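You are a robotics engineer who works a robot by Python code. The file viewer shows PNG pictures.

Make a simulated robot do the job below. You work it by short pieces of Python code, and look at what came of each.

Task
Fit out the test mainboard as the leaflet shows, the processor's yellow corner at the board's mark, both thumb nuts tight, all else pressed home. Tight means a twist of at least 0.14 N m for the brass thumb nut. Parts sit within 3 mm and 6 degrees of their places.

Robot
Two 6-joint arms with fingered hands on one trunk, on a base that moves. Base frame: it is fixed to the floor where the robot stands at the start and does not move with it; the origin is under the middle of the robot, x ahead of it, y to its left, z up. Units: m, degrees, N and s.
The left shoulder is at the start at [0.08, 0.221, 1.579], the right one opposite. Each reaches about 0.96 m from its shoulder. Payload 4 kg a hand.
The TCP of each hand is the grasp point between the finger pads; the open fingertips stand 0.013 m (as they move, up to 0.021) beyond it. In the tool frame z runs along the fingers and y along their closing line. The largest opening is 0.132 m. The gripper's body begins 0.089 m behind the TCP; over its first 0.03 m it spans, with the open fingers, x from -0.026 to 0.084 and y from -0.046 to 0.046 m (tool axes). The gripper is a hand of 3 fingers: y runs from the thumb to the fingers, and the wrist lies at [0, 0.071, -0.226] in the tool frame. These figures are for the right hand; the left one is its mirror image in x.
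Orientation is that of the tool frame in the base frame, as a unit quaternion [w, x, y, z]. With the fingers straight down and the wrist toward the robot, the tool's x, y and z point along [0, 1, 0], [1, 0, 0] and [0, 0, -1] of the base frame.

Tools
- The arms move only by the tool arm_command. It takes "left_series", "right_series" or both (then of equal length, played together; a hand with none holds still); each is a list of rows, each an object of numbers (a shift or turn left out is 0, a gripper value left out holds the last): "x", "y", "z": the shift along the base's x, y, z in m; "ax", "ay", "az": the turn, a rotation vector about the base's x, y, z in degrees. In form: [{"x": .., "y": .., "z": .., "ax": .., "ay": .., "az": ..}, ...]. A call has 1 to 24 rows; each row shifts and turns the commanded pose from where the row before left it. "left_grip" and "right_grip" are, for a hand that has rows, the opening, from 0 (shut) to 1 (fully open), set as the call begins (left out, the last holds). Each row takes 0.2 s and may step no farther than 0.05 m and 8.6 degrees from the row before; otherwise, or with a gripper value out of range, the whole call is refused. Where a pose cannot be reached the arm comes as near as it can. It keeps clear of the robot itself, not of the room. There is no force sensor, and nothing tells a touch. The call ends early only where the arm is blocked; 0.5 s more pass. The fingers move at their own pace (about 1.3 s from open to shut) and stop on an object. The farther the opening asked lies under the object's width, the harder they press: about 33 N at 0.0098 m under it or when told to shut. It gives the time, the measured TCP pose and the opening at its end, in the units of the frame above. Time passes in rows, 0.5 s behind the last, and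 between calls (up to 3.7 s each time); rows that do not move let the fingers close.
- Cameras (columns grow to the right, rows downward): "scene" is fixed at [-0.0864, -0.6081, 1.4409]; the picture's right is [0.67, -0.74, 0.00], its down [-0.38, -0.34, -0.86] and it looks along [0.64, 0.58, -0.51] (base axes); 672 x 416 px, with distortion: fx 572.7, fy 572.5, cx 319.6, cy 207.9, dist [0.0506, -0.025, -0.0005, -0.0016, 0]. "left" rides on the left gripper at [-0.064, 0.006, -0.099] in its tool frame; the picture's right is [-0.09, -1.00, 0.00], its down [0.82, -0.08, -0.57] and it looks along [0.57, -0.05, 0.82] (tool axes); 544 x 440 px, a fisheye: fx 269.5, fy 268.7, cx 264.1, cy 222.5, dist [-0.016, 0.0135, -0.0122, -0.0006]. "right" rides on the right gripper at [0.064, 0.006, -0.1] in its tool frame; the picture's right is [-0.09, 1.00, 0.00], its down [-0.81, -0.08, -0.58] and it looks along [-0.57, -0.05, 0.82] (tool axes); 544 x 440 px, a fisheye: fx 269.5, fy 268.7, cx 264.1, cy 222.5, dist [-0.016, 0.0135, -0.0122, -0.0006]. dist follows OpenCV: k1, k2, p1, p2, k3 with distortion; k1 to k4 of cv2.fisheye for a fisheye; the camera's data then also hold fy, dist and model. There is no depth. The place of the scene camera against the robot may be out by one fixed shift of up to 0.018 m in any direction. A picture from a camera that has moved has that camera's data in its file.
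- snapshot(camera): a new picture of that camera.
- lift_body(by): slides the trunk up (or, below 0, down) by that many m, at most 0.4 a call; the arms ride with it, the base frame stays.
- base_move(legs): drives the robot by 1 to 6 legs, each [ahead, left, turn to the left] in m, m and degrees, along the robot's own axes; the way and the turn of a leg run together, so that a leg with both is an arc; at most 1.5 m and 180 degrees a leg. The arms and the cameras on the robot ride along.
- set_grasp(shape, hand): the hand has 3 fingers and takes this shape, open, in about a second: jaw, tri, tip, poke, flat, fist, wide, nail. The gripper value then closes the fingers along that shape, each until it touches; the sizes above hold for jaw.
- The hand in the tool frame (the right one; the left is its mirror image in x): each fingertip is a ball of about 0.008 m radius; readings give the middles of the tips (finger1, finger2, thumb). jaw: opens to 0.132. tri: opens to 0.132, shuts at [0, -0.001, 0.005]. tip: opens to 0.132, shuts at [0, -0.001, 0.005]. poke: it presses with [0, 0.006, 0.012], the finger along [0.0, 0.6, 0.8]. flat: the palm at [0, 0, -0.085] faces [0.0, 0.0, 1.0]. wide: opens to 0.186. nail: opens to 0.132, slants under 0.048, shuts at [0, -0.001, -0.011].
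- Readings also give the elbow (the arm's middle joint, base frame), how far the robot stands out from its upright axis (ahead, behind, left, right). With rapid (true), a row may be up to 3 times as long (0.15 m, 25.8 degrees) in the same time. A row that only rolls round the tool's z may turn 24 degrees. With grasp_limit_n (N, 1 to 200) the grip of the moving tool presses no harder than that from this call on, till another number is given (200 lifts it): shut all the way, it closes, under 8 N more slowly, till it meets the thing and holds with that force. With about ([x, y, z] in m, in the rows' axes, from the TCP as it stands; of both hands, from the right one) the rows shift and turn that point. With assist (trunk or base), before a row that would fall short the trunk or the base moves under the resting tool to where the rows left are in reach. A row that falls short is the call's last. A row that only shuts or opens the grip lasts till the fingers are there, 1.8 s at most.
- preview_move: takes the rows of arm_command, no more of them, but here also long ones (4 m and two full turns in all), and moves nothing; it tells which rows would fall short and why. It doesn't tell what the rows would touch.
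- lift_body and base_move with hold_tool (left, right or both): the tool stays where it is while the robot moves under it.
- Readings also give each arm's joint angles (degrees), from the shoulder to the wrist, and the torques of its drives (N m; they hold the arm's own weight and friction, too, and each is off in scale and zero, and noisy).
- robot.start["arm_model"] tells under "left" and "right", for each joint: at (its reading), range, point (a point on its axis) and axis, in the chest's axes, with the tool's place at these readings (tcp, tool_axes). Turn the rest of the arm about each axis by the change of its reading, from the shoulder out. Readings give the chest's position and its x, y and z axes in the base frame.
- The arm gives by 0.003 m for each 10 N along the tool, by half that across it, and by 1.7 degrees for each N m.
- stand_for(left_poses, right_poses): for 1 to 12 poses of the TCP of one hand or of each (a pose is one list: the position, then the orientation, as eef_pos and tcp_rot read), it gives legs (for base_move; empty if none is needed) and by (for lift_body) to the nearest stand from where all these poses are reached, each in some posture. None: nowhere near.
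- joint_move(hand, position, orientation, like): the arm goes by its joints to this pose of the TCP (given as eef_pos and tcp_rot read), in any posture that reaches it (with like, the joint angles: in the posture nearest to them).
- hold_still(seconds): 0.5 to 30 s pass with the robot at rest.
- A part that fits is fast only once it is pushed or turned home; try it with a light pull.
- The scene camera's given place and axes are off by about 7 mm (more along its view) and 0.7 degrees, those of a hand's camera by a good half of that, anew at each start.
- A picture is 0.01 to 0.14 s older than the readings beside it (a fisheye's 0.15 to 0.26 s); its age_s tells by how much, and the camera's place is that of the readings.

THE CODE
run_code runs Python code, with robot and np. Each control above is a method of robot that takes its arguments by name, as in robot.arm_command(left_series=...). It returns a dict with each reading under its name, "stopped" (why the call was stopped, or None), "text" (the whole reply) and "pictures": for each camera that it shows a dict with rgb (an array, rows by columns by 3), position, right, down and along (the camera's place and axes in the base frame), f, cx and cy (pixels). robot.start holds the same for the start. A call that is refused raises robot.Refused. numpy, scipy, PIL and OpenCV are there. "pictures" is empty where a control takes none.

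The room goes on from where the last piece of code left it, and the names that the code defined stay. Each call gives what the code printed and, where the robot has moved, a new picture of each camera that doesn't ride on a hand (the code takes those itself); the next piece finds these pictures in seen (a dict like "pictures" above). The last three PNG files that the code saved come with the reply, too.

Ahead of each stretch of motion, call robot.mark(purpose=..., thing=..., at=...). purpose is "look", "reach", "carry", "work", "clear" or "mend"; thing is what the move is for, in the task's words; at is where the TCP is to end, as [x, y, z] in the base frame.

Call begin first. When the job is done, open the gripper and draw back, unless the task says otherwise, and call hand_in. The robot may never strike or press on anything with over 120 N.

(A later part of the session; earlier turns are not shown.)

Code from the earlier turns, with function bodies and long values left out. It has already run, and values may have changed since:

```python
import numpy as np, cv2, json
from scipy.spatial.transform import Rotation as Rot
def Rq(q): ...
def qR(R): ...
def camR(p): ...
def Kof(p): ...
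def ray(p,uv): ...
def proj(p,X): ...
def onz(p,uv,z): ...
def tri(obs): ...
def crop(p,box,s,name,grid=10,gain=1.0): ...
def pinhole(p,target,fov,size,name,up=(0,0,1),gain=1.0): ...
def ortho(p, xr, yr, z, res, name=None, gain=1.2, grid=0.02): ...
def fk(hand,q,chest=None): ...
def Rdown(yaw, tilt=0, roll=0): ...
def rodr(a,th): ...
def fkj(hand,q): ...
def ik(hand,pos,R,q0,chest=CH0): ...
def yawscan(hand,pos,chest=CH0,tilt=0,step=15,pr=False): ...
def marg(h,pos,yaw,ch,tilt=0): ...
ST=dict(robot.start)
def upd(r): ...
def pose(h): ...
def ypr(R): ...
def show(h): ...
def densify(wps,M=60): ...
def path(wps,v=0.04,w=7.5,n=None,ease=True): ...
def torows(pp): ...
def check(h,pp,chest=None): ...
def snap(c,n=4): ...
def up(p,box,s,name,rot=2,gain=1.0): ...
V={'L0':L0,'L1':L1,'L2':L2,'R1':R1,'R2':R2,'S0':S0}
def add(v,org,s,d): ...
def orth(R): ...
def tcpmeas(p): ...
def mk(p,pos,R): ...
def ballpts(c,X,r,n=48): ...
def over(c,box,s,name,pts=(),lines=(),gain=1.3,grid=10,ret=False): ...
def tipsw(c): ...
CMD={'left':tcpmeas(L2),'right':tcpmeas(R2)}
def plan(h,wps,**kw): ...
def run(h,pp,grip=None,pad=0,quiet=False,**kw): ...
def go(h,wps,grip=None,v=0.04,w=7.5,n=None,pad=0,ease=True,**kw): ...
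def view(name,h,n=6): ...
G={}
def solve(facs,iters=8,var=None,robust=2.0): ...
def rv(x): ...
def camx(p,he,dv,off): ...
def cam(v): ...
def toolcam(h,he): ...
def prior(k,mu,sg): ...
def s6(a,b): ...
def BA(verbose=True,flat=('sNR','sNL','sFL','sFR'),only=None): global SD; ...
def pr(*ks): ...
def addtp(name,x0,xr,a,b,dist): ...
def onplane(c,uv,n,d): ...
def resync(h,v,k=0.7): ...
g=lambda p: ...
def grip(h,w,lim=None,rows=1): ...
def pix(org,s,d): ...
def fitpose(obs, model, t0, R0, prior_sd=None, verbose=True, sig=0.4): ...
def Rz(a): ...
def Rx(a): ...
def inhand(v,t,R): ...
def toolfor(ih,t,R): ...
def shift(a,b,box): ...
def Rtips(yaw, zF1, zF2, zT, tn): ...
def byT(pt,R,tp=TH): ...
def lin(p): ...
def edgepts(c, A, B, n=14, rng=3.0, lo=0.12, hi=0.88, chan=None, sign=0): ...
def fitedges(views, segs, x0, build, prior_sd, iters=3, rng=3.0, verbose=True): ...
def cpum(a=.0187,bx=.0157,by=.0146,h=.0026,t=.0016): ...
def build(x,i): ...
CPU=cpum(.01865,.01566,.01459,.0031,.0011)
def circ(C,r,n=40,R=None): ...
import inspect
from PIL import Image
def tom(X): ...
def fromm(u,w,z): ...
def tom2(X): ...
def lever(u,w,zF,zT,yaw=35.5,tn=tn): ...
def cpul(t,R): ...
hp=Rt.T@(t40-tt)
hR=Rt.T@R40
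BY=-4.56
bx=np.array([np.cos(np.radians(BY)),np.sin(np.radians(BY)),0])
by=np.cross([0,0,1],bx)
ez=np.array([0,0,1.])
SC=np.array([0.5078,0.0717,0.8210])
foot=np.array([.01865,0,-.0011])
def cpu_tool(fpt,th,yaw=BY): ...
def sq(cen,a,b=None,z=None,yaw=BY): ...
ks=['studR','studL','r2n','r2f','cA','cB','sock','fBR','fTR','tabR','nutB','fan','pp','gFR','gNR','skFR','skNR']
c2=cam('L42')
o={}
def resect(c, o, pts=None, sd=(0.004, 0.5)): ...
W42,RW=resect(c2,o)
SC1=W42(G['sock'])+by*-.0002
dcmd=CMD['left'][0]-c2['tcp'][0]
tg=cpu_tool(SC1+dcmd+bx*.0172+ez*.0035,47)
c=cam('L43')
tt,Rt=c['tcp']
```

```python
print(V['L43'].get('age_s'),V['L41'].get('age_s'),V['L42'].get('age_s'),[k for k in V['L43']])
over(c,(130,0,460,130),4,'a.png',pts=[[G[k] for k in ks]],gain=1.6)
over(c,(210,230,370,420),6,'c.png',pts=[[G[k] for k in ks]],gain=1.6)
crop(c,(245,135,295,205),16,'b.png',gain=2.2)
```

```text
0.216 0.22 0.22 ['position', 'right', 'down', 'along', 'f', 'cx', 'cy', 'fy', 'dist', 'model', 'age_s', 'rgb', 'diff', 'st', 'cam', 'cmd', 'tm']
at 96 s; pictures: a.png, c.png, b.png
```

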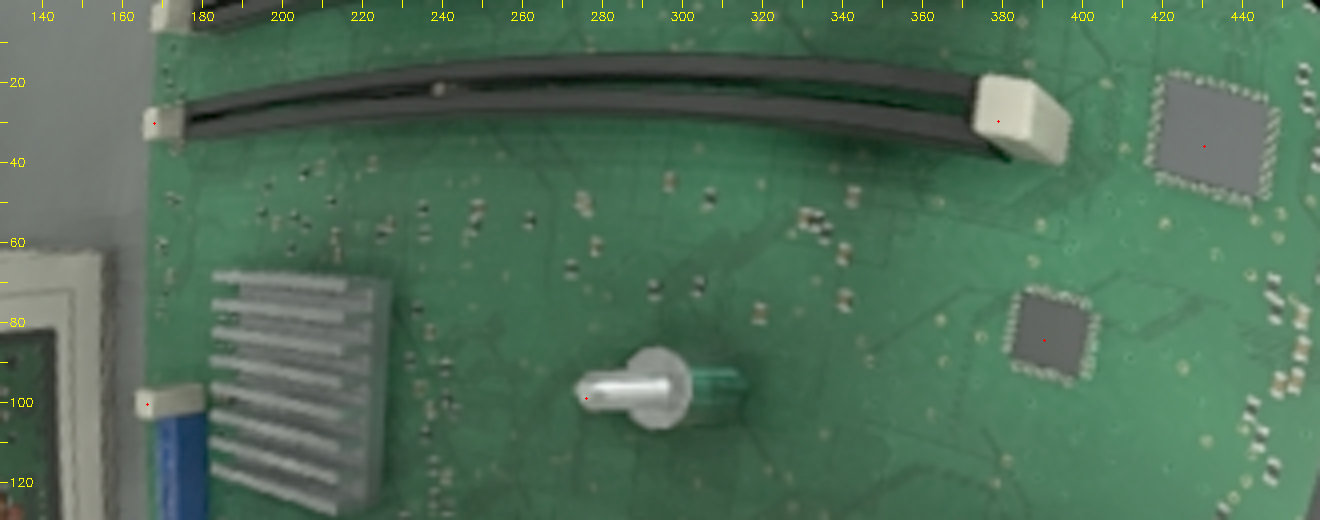

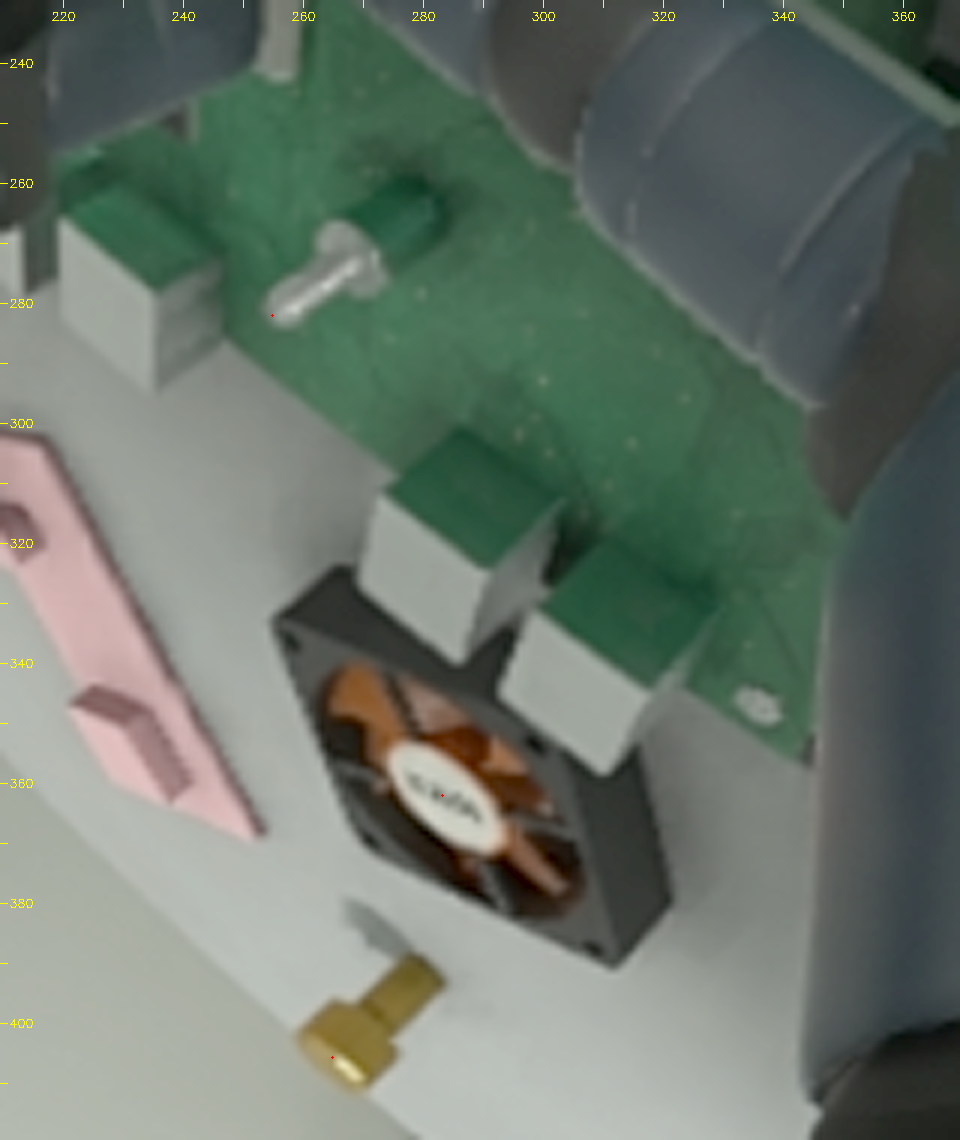

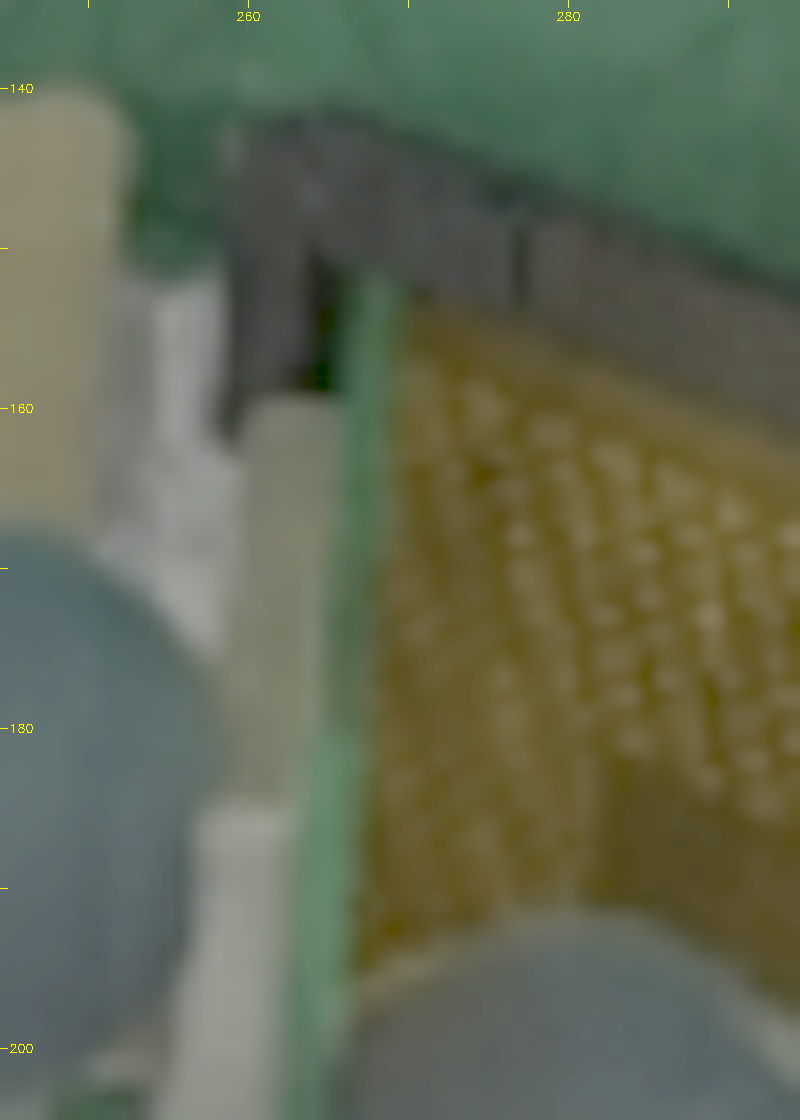

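```python
o={}
o.update(pix((130,0),4,dict(studR=(587,391),r2n=(1002,107),r2f=(155,123),cA=(1213,137),cB=(1052,333))))
o.update(pix((240,125),8,dict(gNR=(700,418))))
o.update(pix((210,230),6,dict(studL=(279,314),fan=(447,797),nutB=(338,1060),sNL=(759,706))))
del o['gNR']
W43,RW=resect(c,o)
SC2=W43(G['sock'])
oc=pix((245,135),16,dict(lidFR=(250,397),lidFRb=(343,400),lidNR=(195,808),lidNRb=(297,810),NR=(312,735),NRb=(365,738)));oc.update(pix((240,125),8,dict(lidNL=(105,945),lidNLb=(155,948))))
t43,R43=fitpose([(c,oc)],CPU,tt+Rt@hp,Rt@hR,prior_sd=[.002]*3+[.1]*3)
Bm=np.c_[bx,by,ez]
print('corners',((np.array([t43+R43@CPU[k] for k in ['FRb','FLb','NRb','NLb']])-SC2)@Bm*1e3).round(1))
print('in hand',Rt.T@(t43-tt),hp)
print('tips in cpu',((np.array(tipsw(c))-t43)@R43*1e3).round(1))
print('tips in socket',((np.array(tipsw(c))-SC2)@Bm*1e3).round(1))
for k,v in pix((240,125),8,dict(gNR=(700,418),gN=(628,718),gR=(240,228),iFR=(196,200),oFR=(160,150),oNR=(775,378))).items(): print(k,[(((onz(c,v,SC2[2]+z)[0]-SC2)@np.c_[bx,by])*1e3).round(1) for z in (0,.0015,.003)])
over(c,(240,125,360,260),8,'a.png',lines=cpul(t43,R43)+[sq(SC2,.019),sq(SC2,.023,z=SC2[2]+.002)],gain=1.9)
```

```text
t [0.5003 0.0677 0.8494] ypr [ 0.12  0.24 -0.15] sd [0.13 0.11 0.23] [0.1  0.18 0.07] rms px 0.33
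world seen shifted by mm [-0.81 -0.77  0.45] {'studR': [0.3, 0.0], 'r2n': [0.3, 0.8], 'r2f': [-0.0, -0.9], 'cA': [-0.6, -0.3], 'cB': [-0.2, -0.2], 'studL': [-0.2, 0.3], 'fan': [0.3, 0.0], 'nutB': [0.1, -0.1], 'sNL': [-0.2, 0.2]}
t [0.5101 0.0682 0.838 ] ypr [-1.89 49.3   0.84] sd [0.39 0.29 0.42] [0.35 0.33 0.35] rms px 0.35
corners [[ 15.4 -20.2   2.1]
 [ 14.1  17.    2.4]
 [ -8.9 -21.4  30.4]
 [-10.2  15.9  30.7]]
in hand [ 0.0003721  -0.00107469  0.01414468] [ 0.00099245 -0.00041298  0.01545006]
tips in cpu [[-10.4 -12.3   9.5]
 [ -9.3  11.3   9.3]
 [ -9.8  -0.3  -7.1]]
tips in socket [[  4.2 -14.6  31.1]
 [  4.    9.   30.3]
 [ -8.4  -2.9  19.9]]
gNR [array([-18.8, -18.5]), array([-19.5, -19.2]), array([-20.3, -19.9])]
gN [array([-18.7,   2.3]), array([-19.4,   1.3]), array([-20.1,   0.3])]
gR [array([ 16.6, -18. ]), array([ 15.3, -18.8]), array([ 14.1, -19.5])]
iFR [array([ 20.6, -18.7]), array([ 19.3, -19.5]), array([ 18. , -20.2])]
oFR [array([ 24.2, -21.2]), array([ 22.9, -21.9]), array([ 21.5, -22.6])]
oNR [array([-22.8, -22.7]), array([-23.5, -23.4]), array([-24.1, -24. ])]
at 96 s; pictures: a.png
```

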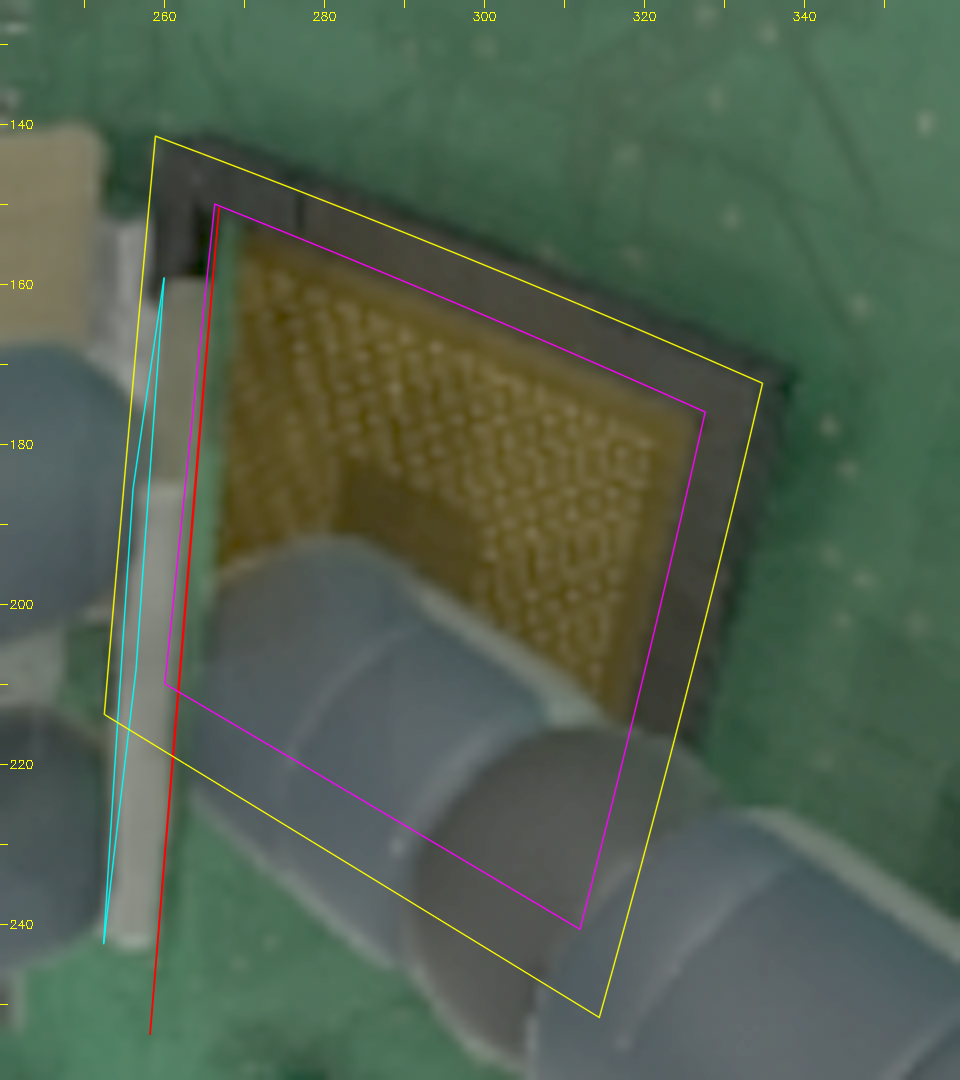

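```python
p,R=CMD['left'];fw=t43+R43@foot+(p-tt)
def rotabout(pose,Rr,pt,d=0): return (pt+Rr@(pose[0]-pt)+d,Rr@pose[1])
A=rotabout((p,R),Rz(-1.2),fw,by*.0017+bx*.001+ez*.0008)
B=rotabout((p,R),Rz(-1.2)@rv(-by*np.radians(1.5)),fw,by*.0017+bx*.0028-ez*.0018)
robot.mark(purpose='carry',thing='processor',at=list(B[0]))
run('left',path([(p,R),A],n=2,ease=False)+path([A,B],n=2,ease=False)[1:],pad=3)
view('L44','left');c=cam('L44');tt,Rt=c['tcp']
over(c,(240,125,360,260),8,'a.png',lines=[sq(SC2,.019),sq(SC2,.023,z=SC2[2]+.002)],gain=1.9)
crop(c,(245,135,295,205),16,'b.png',gain=2.2)
```

```text
left t97.2 at [0.5025 0.0693 0.8463] err mm [-1.3 -0.6  0.7] deg [-0.33 -0.38 -0.14] w 0.0026 q [-41.0, -21.6, 0.0, 94.7, -3.3, -69.1, 36.7] tau [1.03, 1.76, 0.63, 5.71, -0.42, 0.32, -0.12] stopped None
at 97 s; pictures: scene, a.png, b.png
```

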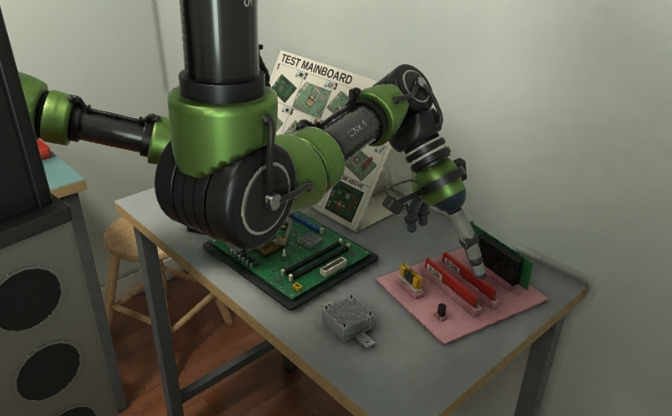

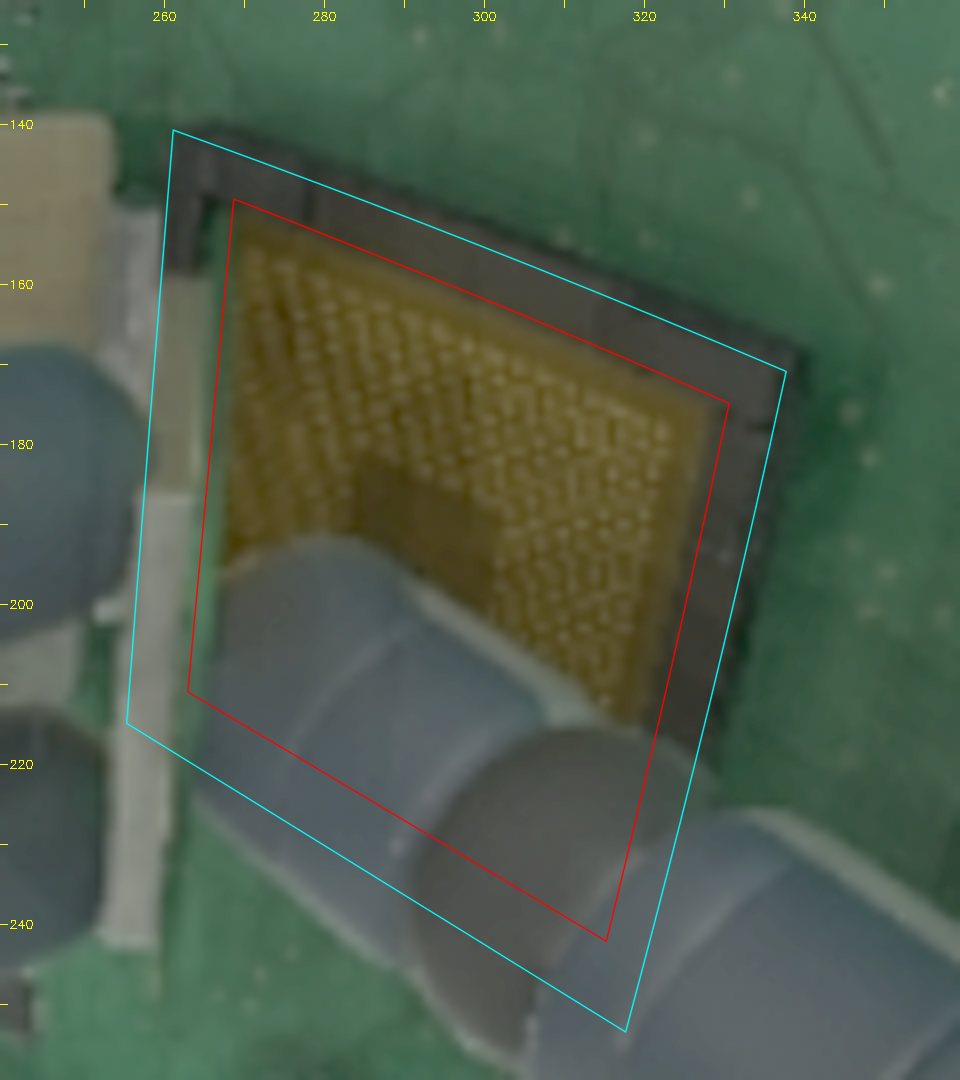

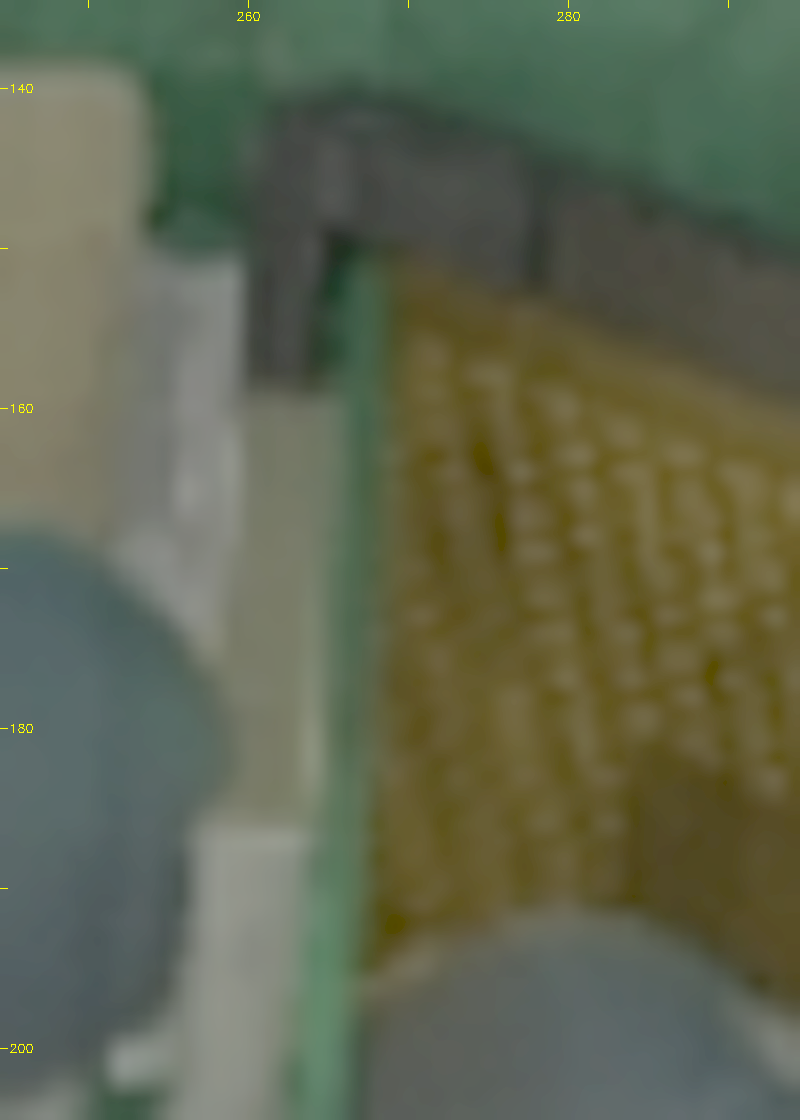

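```python
p,R=CMD['left']
robot.mark(purpose='carry',thing='processor',at=list(p-bx*.024))
pp=[(p,R)]+path([(p,R),(p-bx*.006+ez*.0005,R),(p-bx*.024+ez*.001,R)],n=7,ease=False)
run('left',pp,grip=0.014,pad=3)
view('L45','left');c=cam('L45');tt,Rt=c['tcp']
print('tips in socket',((np.array(tipsw(c))-SC2)@Bm*1e3).round(1))
over(c,(200,110,340,260),7,'a.png',lines=[sq(SC2,.023,z=SC2[2]+.002)],gain=1.9)
```

```text
left t100.4 at [0.4809 0.0724 0.8463] err mm [ 1.   0.6 -0.3] deg [-0.21 -0.21 -0.  ] w 0.0147 q [-44.8, -24.1, 0.0, 96.4, -3.5, -68.5, 40.6] tau [1.53, 1.03, 0.55, 6.11, -0.17, 0.15, -0.16] stopped None
tips in socket [[-11.5 -11.6  33. ]
 [-10.8  12.7  32.3]
 [-34.    0.4  12. ]]
at 100 s; pictures: scene, a.png
```

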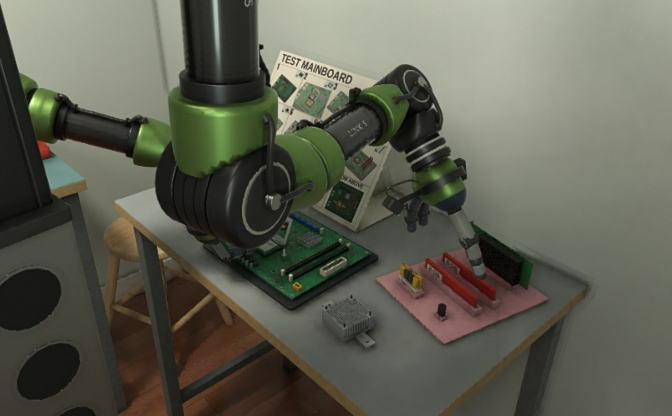

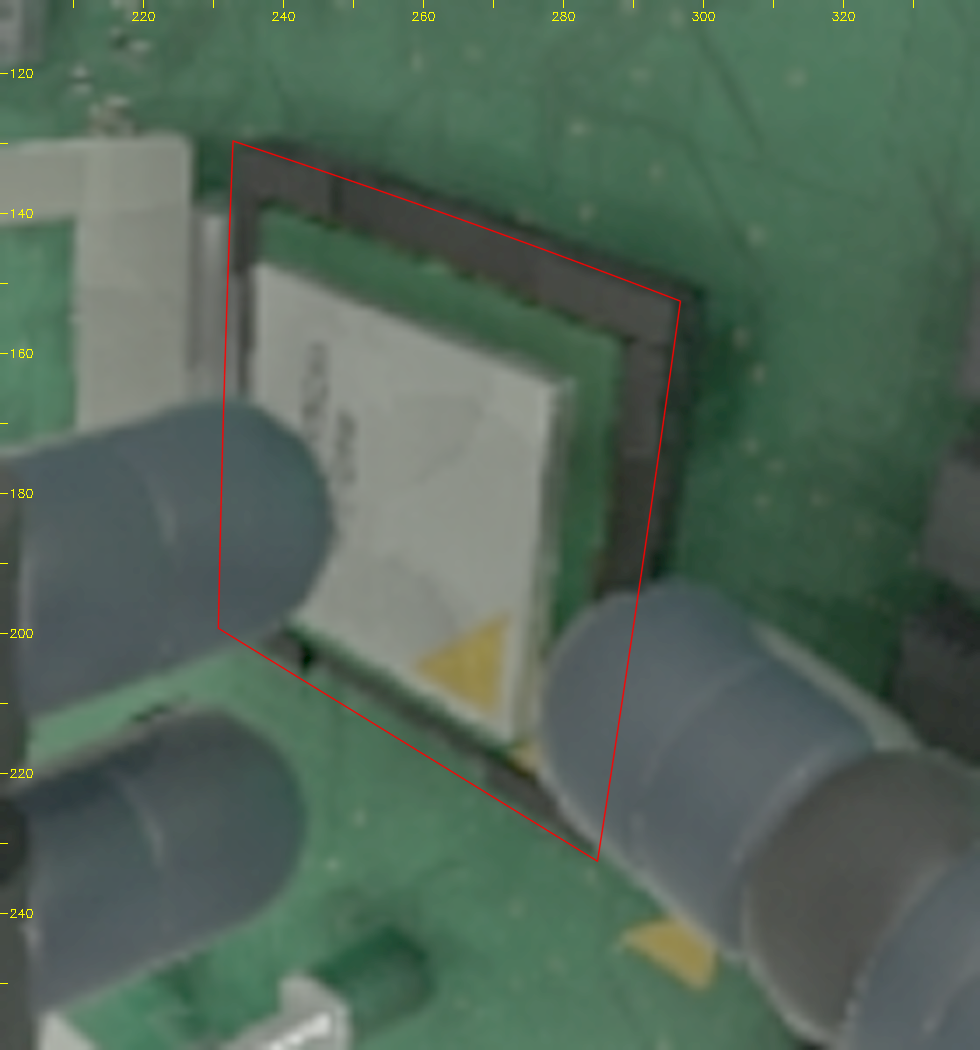

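```python
oc=pix((200,110),7,dict(lidFR=(257,262),lidNR=(555,383),lidNL=(510,742),NR=(624,342)))
t45,R45=fitpose([(c,oc)],CPU,SC2+ez*.001,Rz(BY),prior_sd=[.003]*3+[.1]*3)
print('centre',((t45-SC2)@Bm*1e3).round(1),'corners',((np.array([t45+R45@CPU[k] for k in ['FRb','FLb','NRb','NLb']])-SC2)@Bm*1e3).round(1))
ks2=['fBR','fBL','fTR','fTL','tabR','tabL','studR','studL']
print({k:((G[k]-G['sock'])@Bm*1e3).round(1).tolist() for k in ks2})
over(c,(70,60,330,290),4,'a.png',pts=[[G[k] for k in ks2]],gain=1.6)
Image.fromarray(V['L45']['rgb']).resize((1088,880),Image.LANCZOS).save('b.png')
```

```text
t [0.5068 0.0703 0.823 ] ypr [-4.98 -0.32  0.46] sd [0.72 0.42 0.68] [1.01 0.79 0.71] rms px 0.23
centre [ 0.  -0.3  2.1] corners [[ 18.5 -19.1   1. ]
 [ 18.8  18.2   1.3]
 [-18.8 -18.8   0.8]
 [-18.5  18.5   1.1]]
{'fBR': [27.4, -23.5, 2.8], 'fBL': [27.2, 21.9, 3.5], 'fTR': [46.4, -23.6, 53.0], 'fTL': [46.5, 22.6, 51.6], 'tabR': [53.9, -7.7, 65.7], 'tabL': [54.9, 7.5, 64.2], 'studR': [-1.0, -52.0, 20.2], 'studL': [-0.1, 52.3, 19.8]}
at 100 s; pictures: a.png, b.png
```

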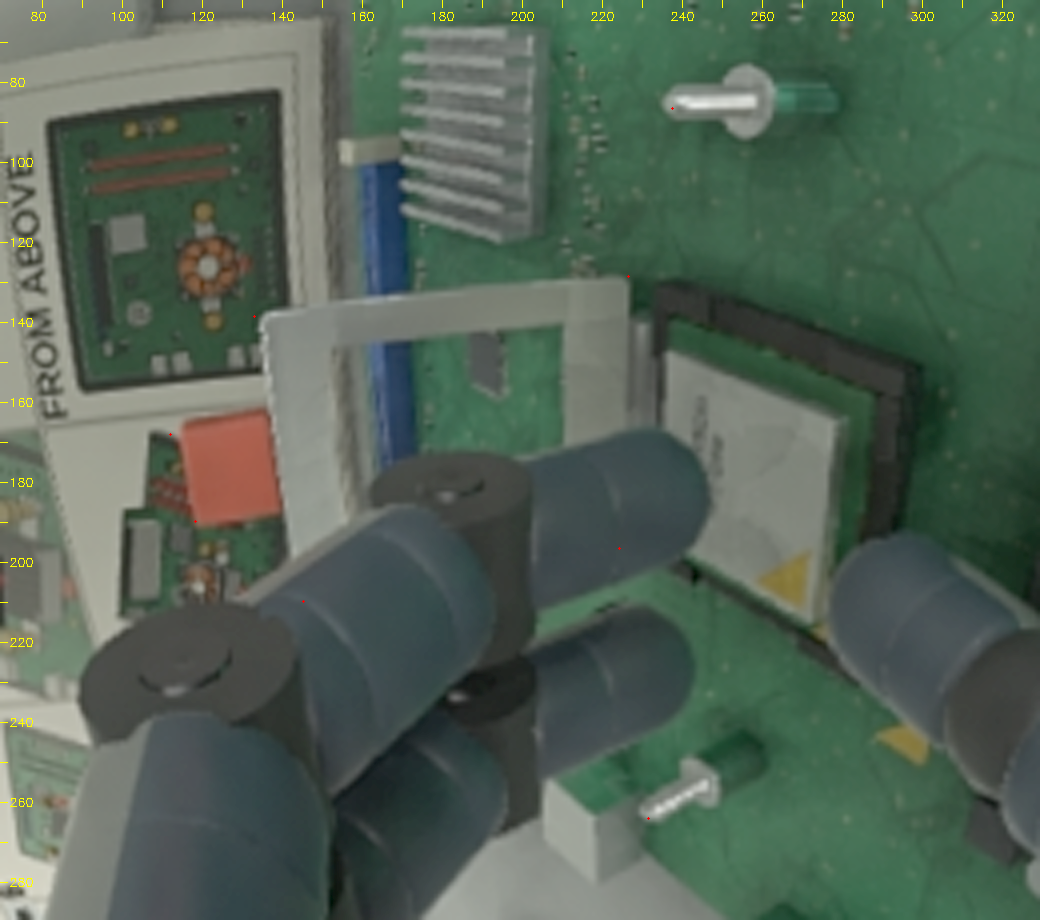

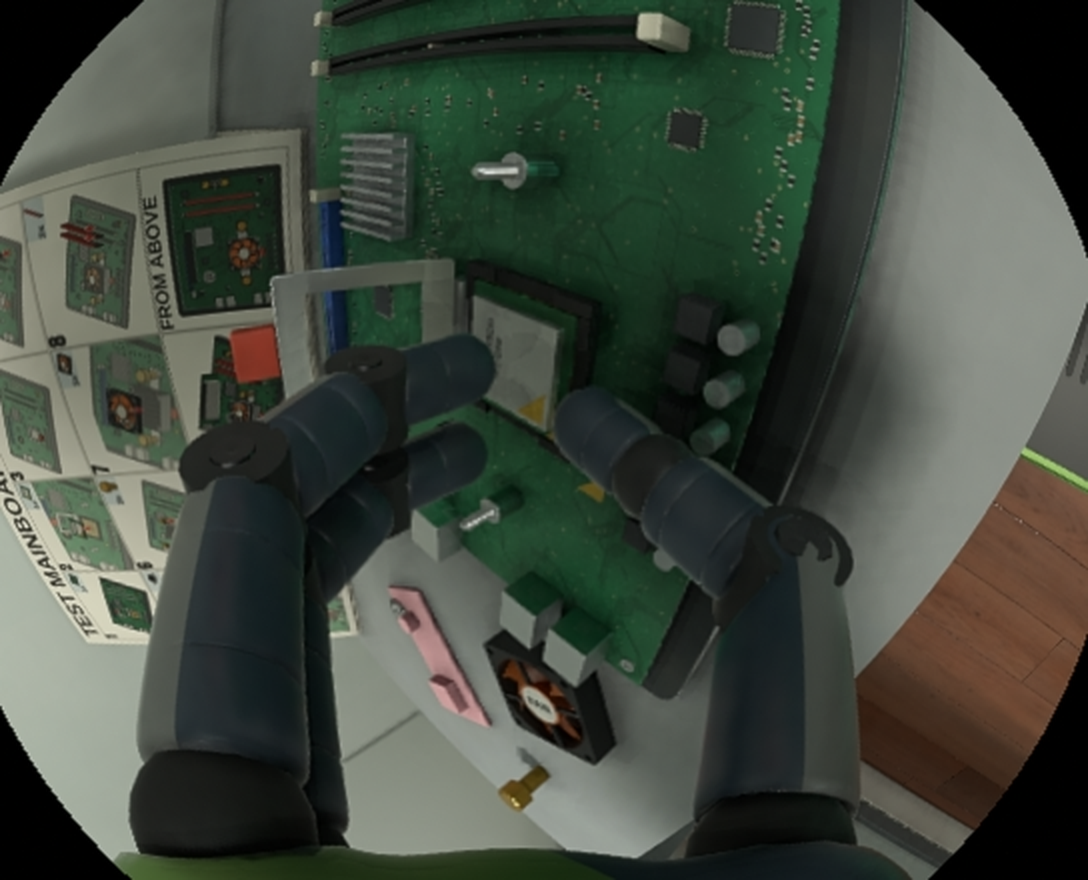

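```python
SCK=np.array([0.5074,0.0712,0.8205])
def Bd(x,y,z): return SCK+Bm@np.array([x,y,z])/1e3
def toB(X): return (((np.atleast_2d(X)-SCK)@Bm)*1e3).round(1)
tS=np.array([0,-.009,.004])
def thumb(x,y,z,tilt,yaw=BY): return byT(Bd(x,y,z),Rdown(yaw,tilt,0),tS)
w1=[thumb(-22,0,27,40),thumb(-4,0,25,26),thumb(-1,0,16,22)]
pp=plan('left',w1,n=6)+path([w1[-1],thumb(-1,0,11.5,22)],n=2,ease=False)[1:]
pp+=[pp[-1]]
print(check('left',pp),robot.preview_move(left_series=torows(pp))['text'])
robot.mark(purpose='work',thing='processor',at=list(pp[-1][0]))
run('left',pp,grip=0,pad=1,grasp_limit_n=30)
view('L46','left');c=cam('L46');print(toB(tipsw(c)),ST['left_fingertips'])
w2=[thumb(-2,0,40,22),thumb(20,0,80,20),thumb(62,0,84,16),thumb(76,0,70,14),thumb(75,0,57,14)]
pp=plan('left',w2,v=.035)
print(len(pp),check('left',pp),robot.preview_move(left_series=torows(pp))['text'],toB([p+R@tS for p,R in pp]))
crop(c,(190,110,340,270),6,'a.png',gain=1.7)
```

```text
([42, 41, 34, 29, 24, 19, 18, 18, 19, 19], array([-30., -10.,   0.,  89.,   8., -96.,  25.])) every row is in reach
left fingertips at the last pose, as now bent (base frame): [[0.528, 0.058, 0.84], [0.53, 0.082, 0.84], [0.5, 0.073, 0.83]]
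left t102.5 at [0.514  0.0705 0.8391] err mm [ 0.8 -0.2  0. ] deg [-0.24  0.15 -0.11] w 0.0 q [-29.1, -10.0, 0.0, 88.9, 7.7, -95.2, 24.2] tau [1.48, 6.1, 0.25, 6.48, -0.07, -0.14, -0.2] stopped None
[[  8.5 -11.9  16.5]
 [  8.5  12.1  15.6]
 [  7.9  -0.2  19.8]] [[-0.0117, 0.0005, 0.0027], [0.0123, 0.0002, 0.0034], [0.0, 0.0012, -0.0007]]
7 ([19, 16, 10, 5, 1, 2, 4], array([ -23.,    4.,    0.,   81.,    9., -111.,   20.])) every row is in reach
left fingertips at the last pose, as now bent (base frame): [[0.591, 0.053, 0.881], [0.592, 0.077, 0.881], [0.592, 0.065, 0.884]] [[-1.   0.  11.5]
 [-1.7 -0.  30.6]
 [ 7.6 -0.  57.5]
 [23.7  0.  80.4]
 [52.7  0.  83.1]
 [75.9  0.  70.1]
 [75.  -0.  57. ]]
at 103 s; pictures: scene, a.png
```

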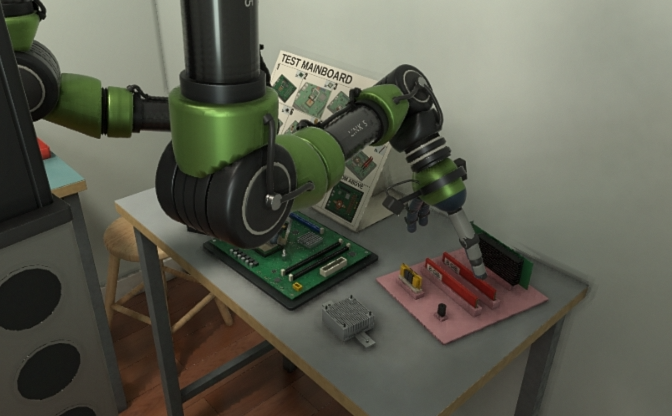

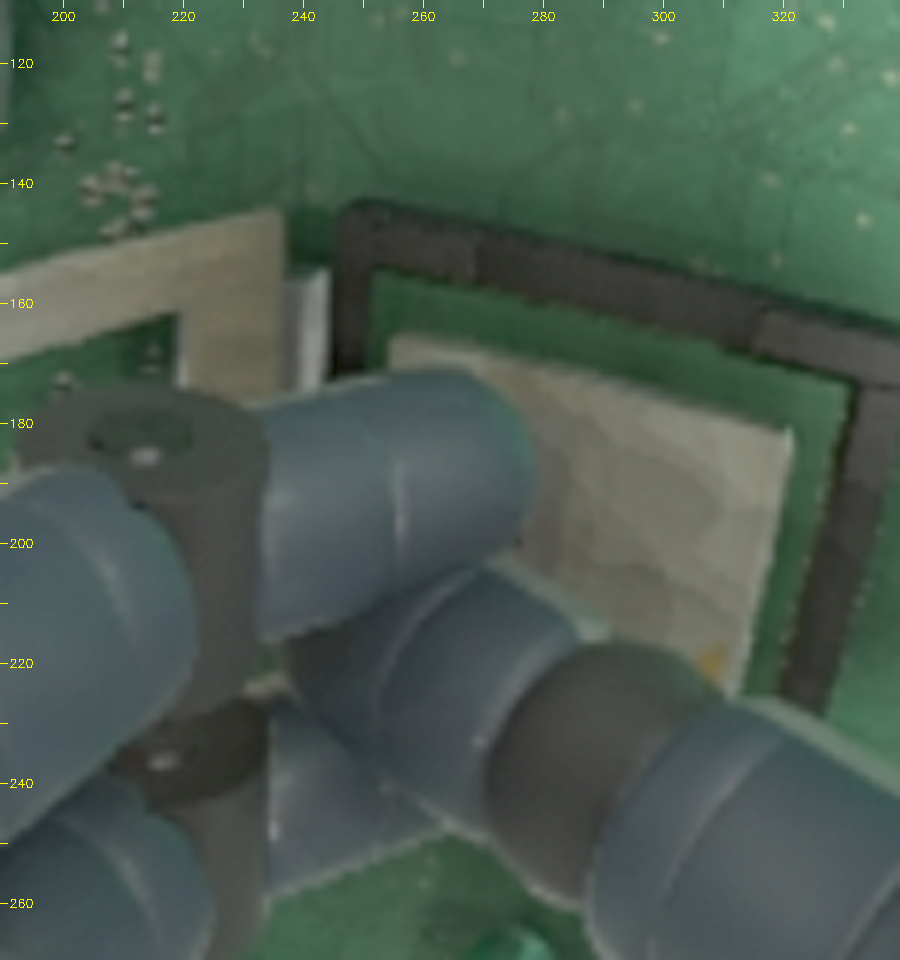

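```python
tC=np.array([0,.0003,.003]);tL=np.array([.0123,.0002,.0034])
R=CMD['left'][1]
pp=path([CMD['left'],byT(Bd(2,0,14),R,tC),byT(Bd(1,0,9),R,tC)],n=3);pp+=[pp[-1]]
Rf=Rdown(85,0,-15);print(Rf.round(2))
if Rf[0,2]<0: Rf=Rdown(85,0,15)
print(Rf.round(2),Rf@tL)
w2=[byT(Bd(0,0,38),Rdown(2,22,0),tC),byT(Bd(12,0,76),Rot.from_matrix([R,Rf]).mean([.7,.3]).as_matrix(),tC),byT(Bd(50,0,88),Rot.from_matrix([R,Rf]).mean([.25,.75]).as_matrix(),tC),byT(Bd(70,0,74),Rf,tL),byT(Bd(70,0,49),Rf,tL)]
p2=path([pp[-1]]+w2,v=.035,w=8)
print(len(p2),check('left',p2),robot.preview_move(left_series=torows(pp+p2[1:]))['text'],toB([p+R_@tC for p,R_ in p2]))
def arc(ph,r=53,n=9.5): ph=np.radians(ph);return Bd(27-r*np.cos(ph)+n*np.sin(ph),0,3+r*np.sin(ph)+n*np.cos(ph))
p3=[p2[-1]]+[byT(arc(a),Rf,tL) for a in (108,92,74,56,38,22,10,3)]+[byT(Bd(-26,0,9.5),Rf,tL)]
print(check('left',p3))
```

```text
[[-0.96  0.09  0.26]
 [ 0.08  1.   -0.02]
 [-0.26  0.   -0.97]]
[[-0.96  0.09  0.26]
 [ 0.08  1.   -0.02]
 [-0.26  0.   -0.97]] [-0.01094161  0.00115803 -0.00646762]
15 ([20, 17, 16, 15, 15, 18, 20, 23, 26, 29, 33, 37, 42, 46, 48], array([-15.,  -9.,   0.,  91.,  41., -66.,  83.])) every row is in reach
left fingertips at the last pose, as now bent (base frame): [[0.601, 0.065, 0.876], [0.578, 0.066, 0.87], [0.589, 0.067, 0.876]] [[ 1.  -0.   9. ]
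 [ 0.3  0.  29.8]
 [ 3.8  0.  50.2]
 [ 9.   0.  66.5]
 [14.4  0.  76.8]
 [20.2  0.  78.6]
 [26.   0.  80.4]
 [31.8  0.  82.2]
 [37.5  0.  84.1]
 [43.3  0.  85.9]
 [49.1  0.  87.7]
 [60.6  0.  84.5]
 [73.3  0.  80.4]
 [81.8  0.  67. ]
 [81.8  0.  52.6]]
([48, 48, 48, 48, 47, 46, 45, 45, 45, 45], array([-20., -20.,   0.,  94.,  43., -57.,  80.]))
at 103 s; pictures: scene
```

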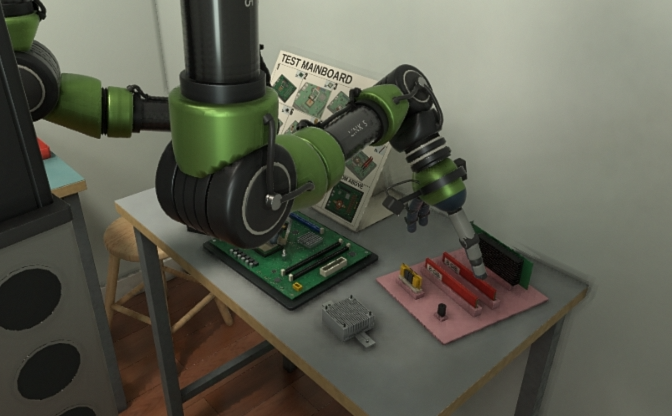

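```python
robot.mark(purpose='work',thing='processor',at=list(pp[-1][0]))
run('left',pp)
robot.mark(purpose='reach',thing='load frame',at=list(p2[-1][0]))
run('left',p2,pad=1)
view('L47','left');c=cam('L47');print(toB(tipsw(c)),ST['left_fingertips'])
Image.fromarray(V['L47']['rgb']).resize((1088,880),Image.LANCZOS).save('b.png')
```

```text
left t103.4 at [0.5103 0.0706 0.837 ] err mm [ 3.3 -0.6  4.8] deg [-0.27 -0.18 -0.03] w 0.0 q [-29.8, -10.5, 0.0, 88.7, 7.7, -94.2, 24.8] tau [0.51, 1.06, 0.42, 2.25, 0.34, -0.57, -0.19] stopped None
left t106.8 at [0.5895 0.0642 0.8772] err mm [ 1.4 -0.3  1.2] deg [ 0.08 -0.19 -0.08] w 0.0 q [-14.9, -8.9, 0.0, 91.2, 40.7, -66.0, 82.6] tau [1.13, 5.91, 0.26, 6.9, 0.28, 0.22, -0.29] stopped None
[[94.1 -0.5 56.5]
 [71.1 -0.6 49.5]
 [81.9  0.3 56.7]] [[-0.0117, 0.0005, 0.0027], [0.0123, 0.0002, 0.0034], [0.0, 0.0012, -0.0007]]
at 107 s; pictures: scene, b.png
```

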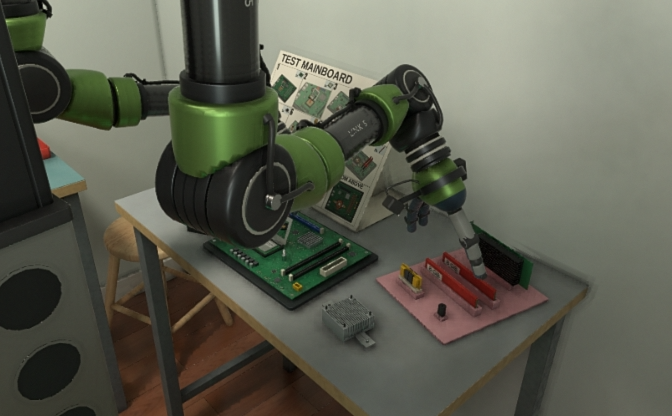

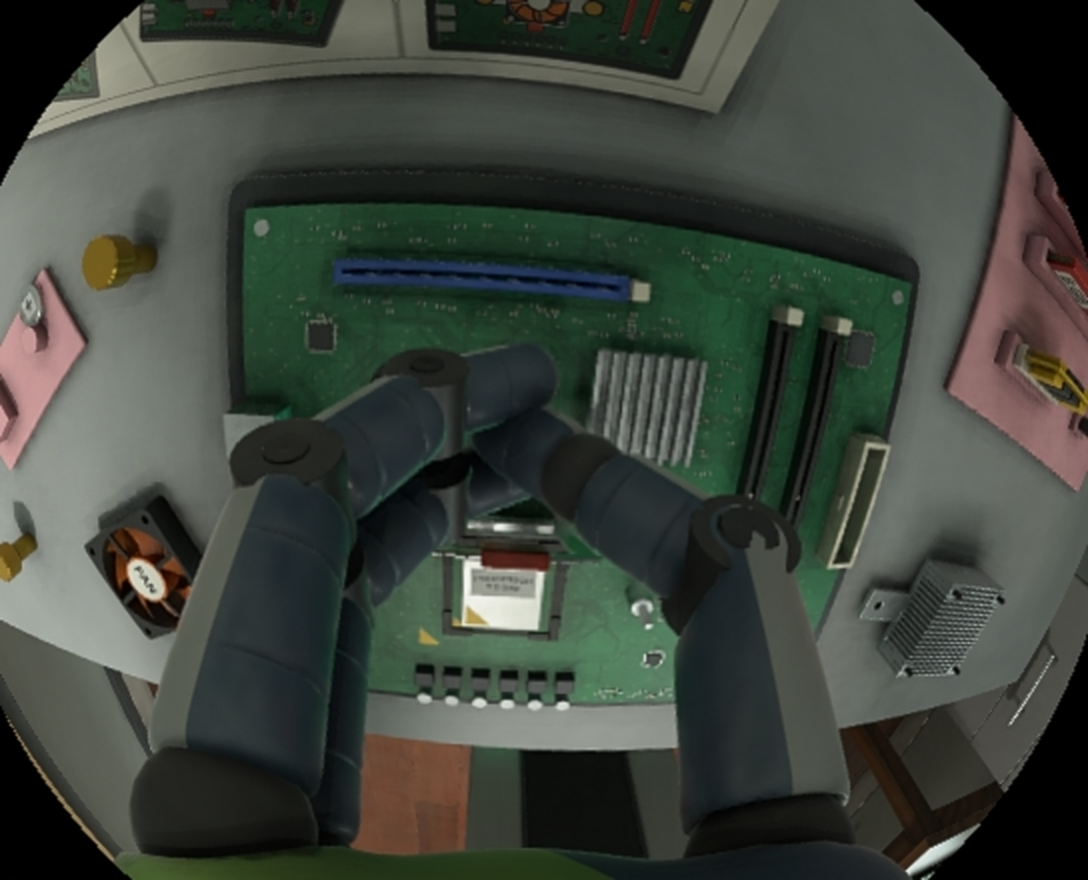

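```python
robot.mark(purpose='work',thing='load frame',at=list(p3[-1][0]))
run('left',p3,pad=2)
view('L48','left');c=cam('L48');print(toB(tipsw(c)),ST['left_fingertips'])
Image.fromarray(V['L48']['rgb']).resize((1088,880),Image.LANCZOS).save('b.png')
view('R3','right')
Image.fromarray(V['R3']['rgb']).resize((1088,880),Image.LANCZOS).save('c.png')
view('S1','scene');crop(V['S1'],(200,190,400,320),5,'a.png',gain=1.5)
```

```text
left t109.1 at [0.4959 0.0734 0.84  ] err mm [3.5 1.3 3.5] deg [ 0.18 -0.54 -0.06] w 0.0 q [-19.1, -20.6, 0.0, 94.2, 43.1, -56.7, 79.4] tau [-0.49, -1.4, 0.53, 1.64, 0.38, -1.08, 0.33] stopped None
[[ -0.1   1.7  19.5]
 [-23.3   1.3  13.5]
 [-12.2   2.5  19.7]] [[-0.0117, 0.0005, 0.0027], [0.0123, -0.0001, 0.0023], [0.0, 0.0012, -0.0007]]
at 109 s; pictures: scene, b.png, c.png, a.png
```

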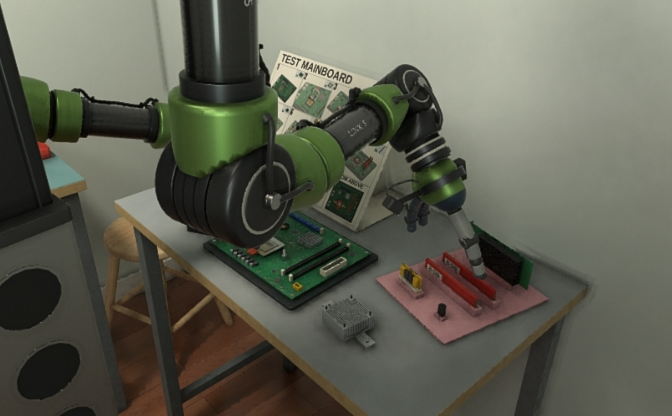

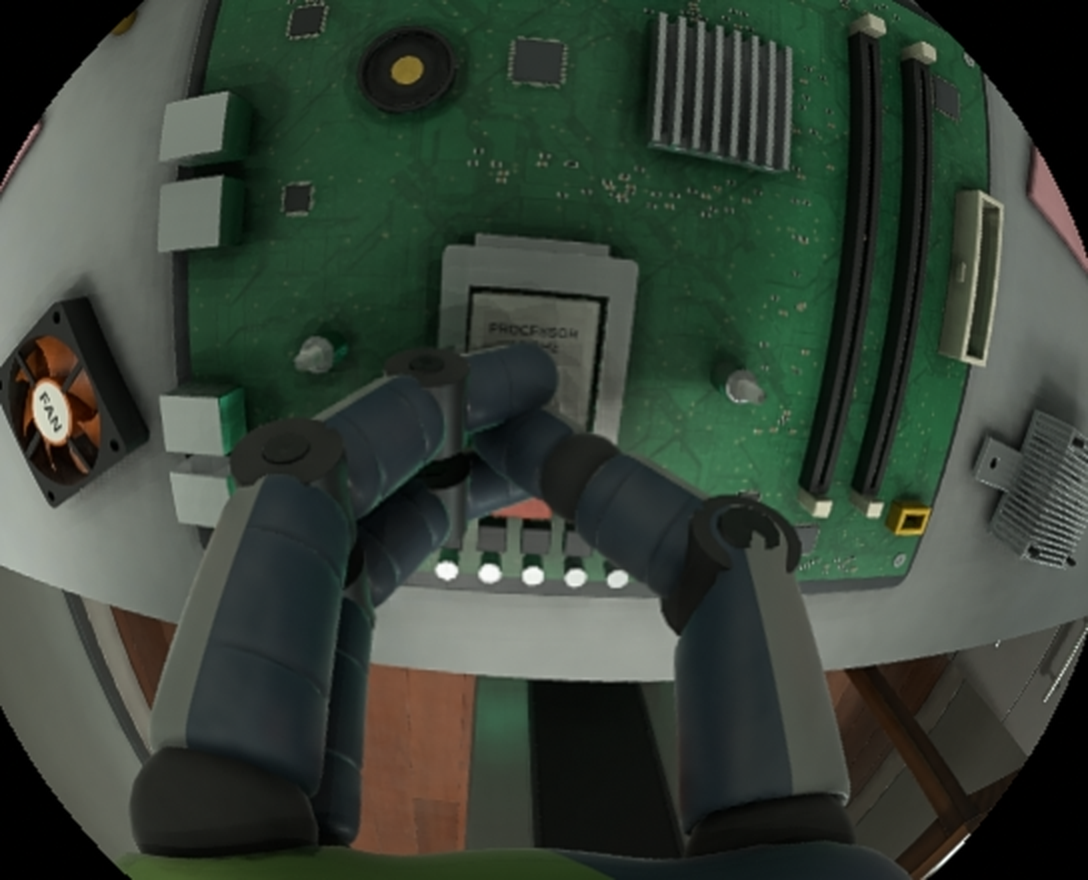

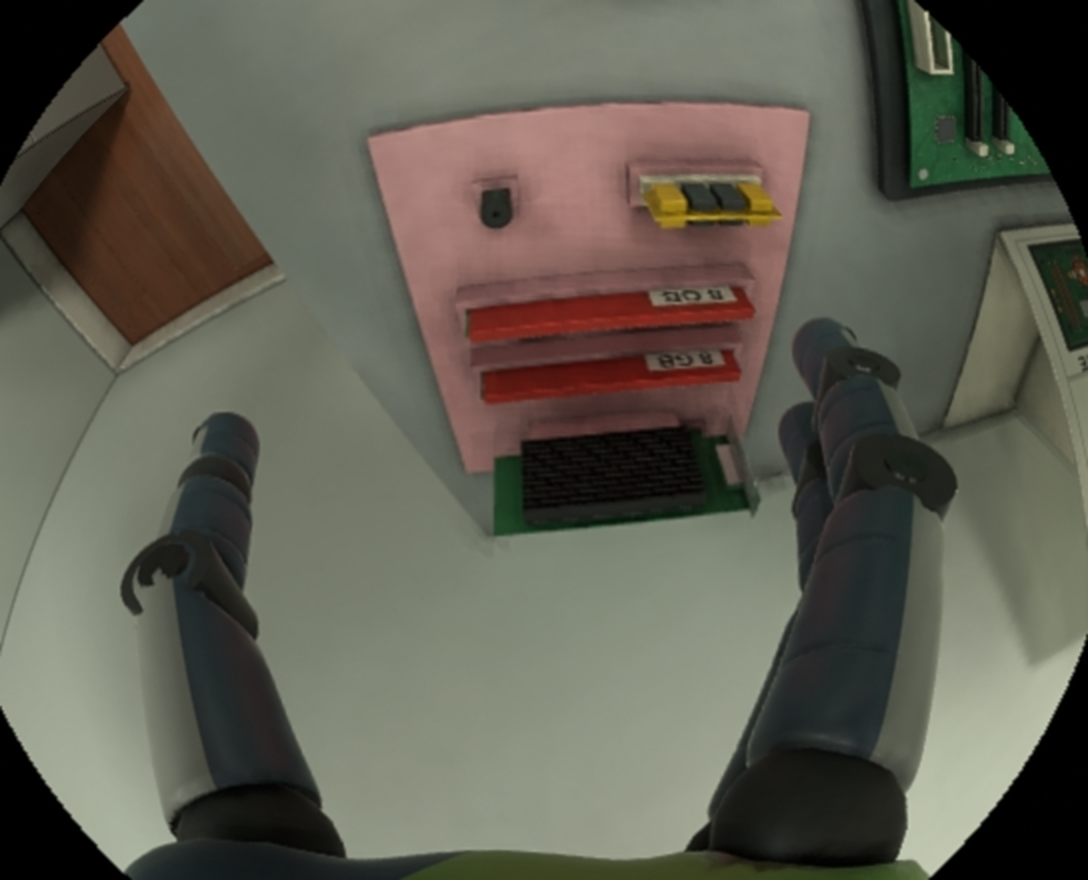

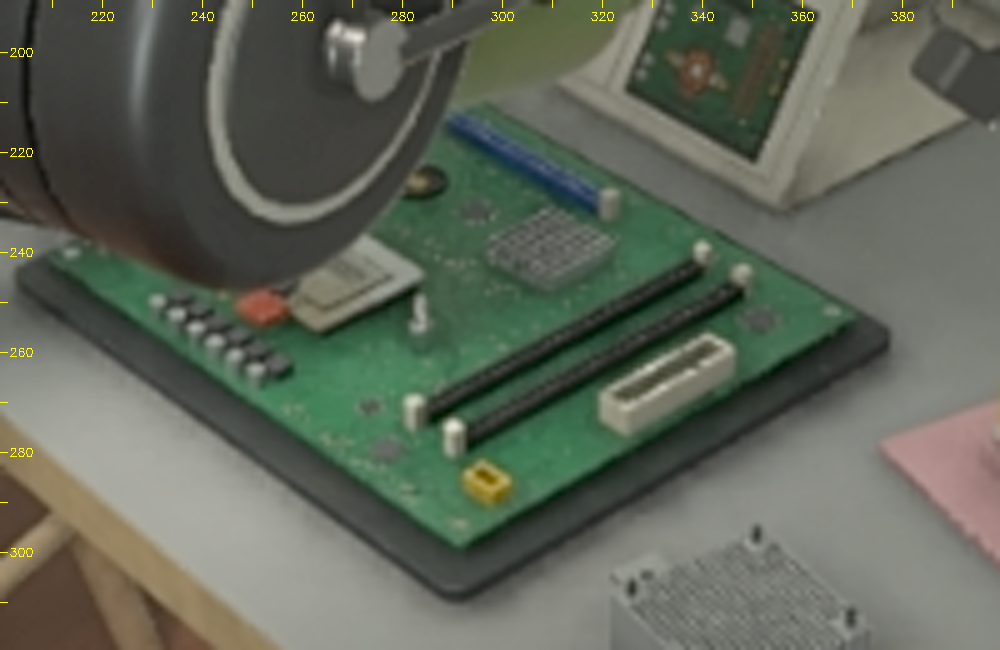

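```python
crop(V['L48'],(390,220,500,300),10,'a.png',gain=1.6)
crop(V['L48'],(130,0,300,120),7,'b.png',gain=1.8)
crop(V['R3'],(210,60,410,210),6,'c.png',gain=1.6)
```

```text
at 109 s; pictures: a.png, b.png, c.png
```

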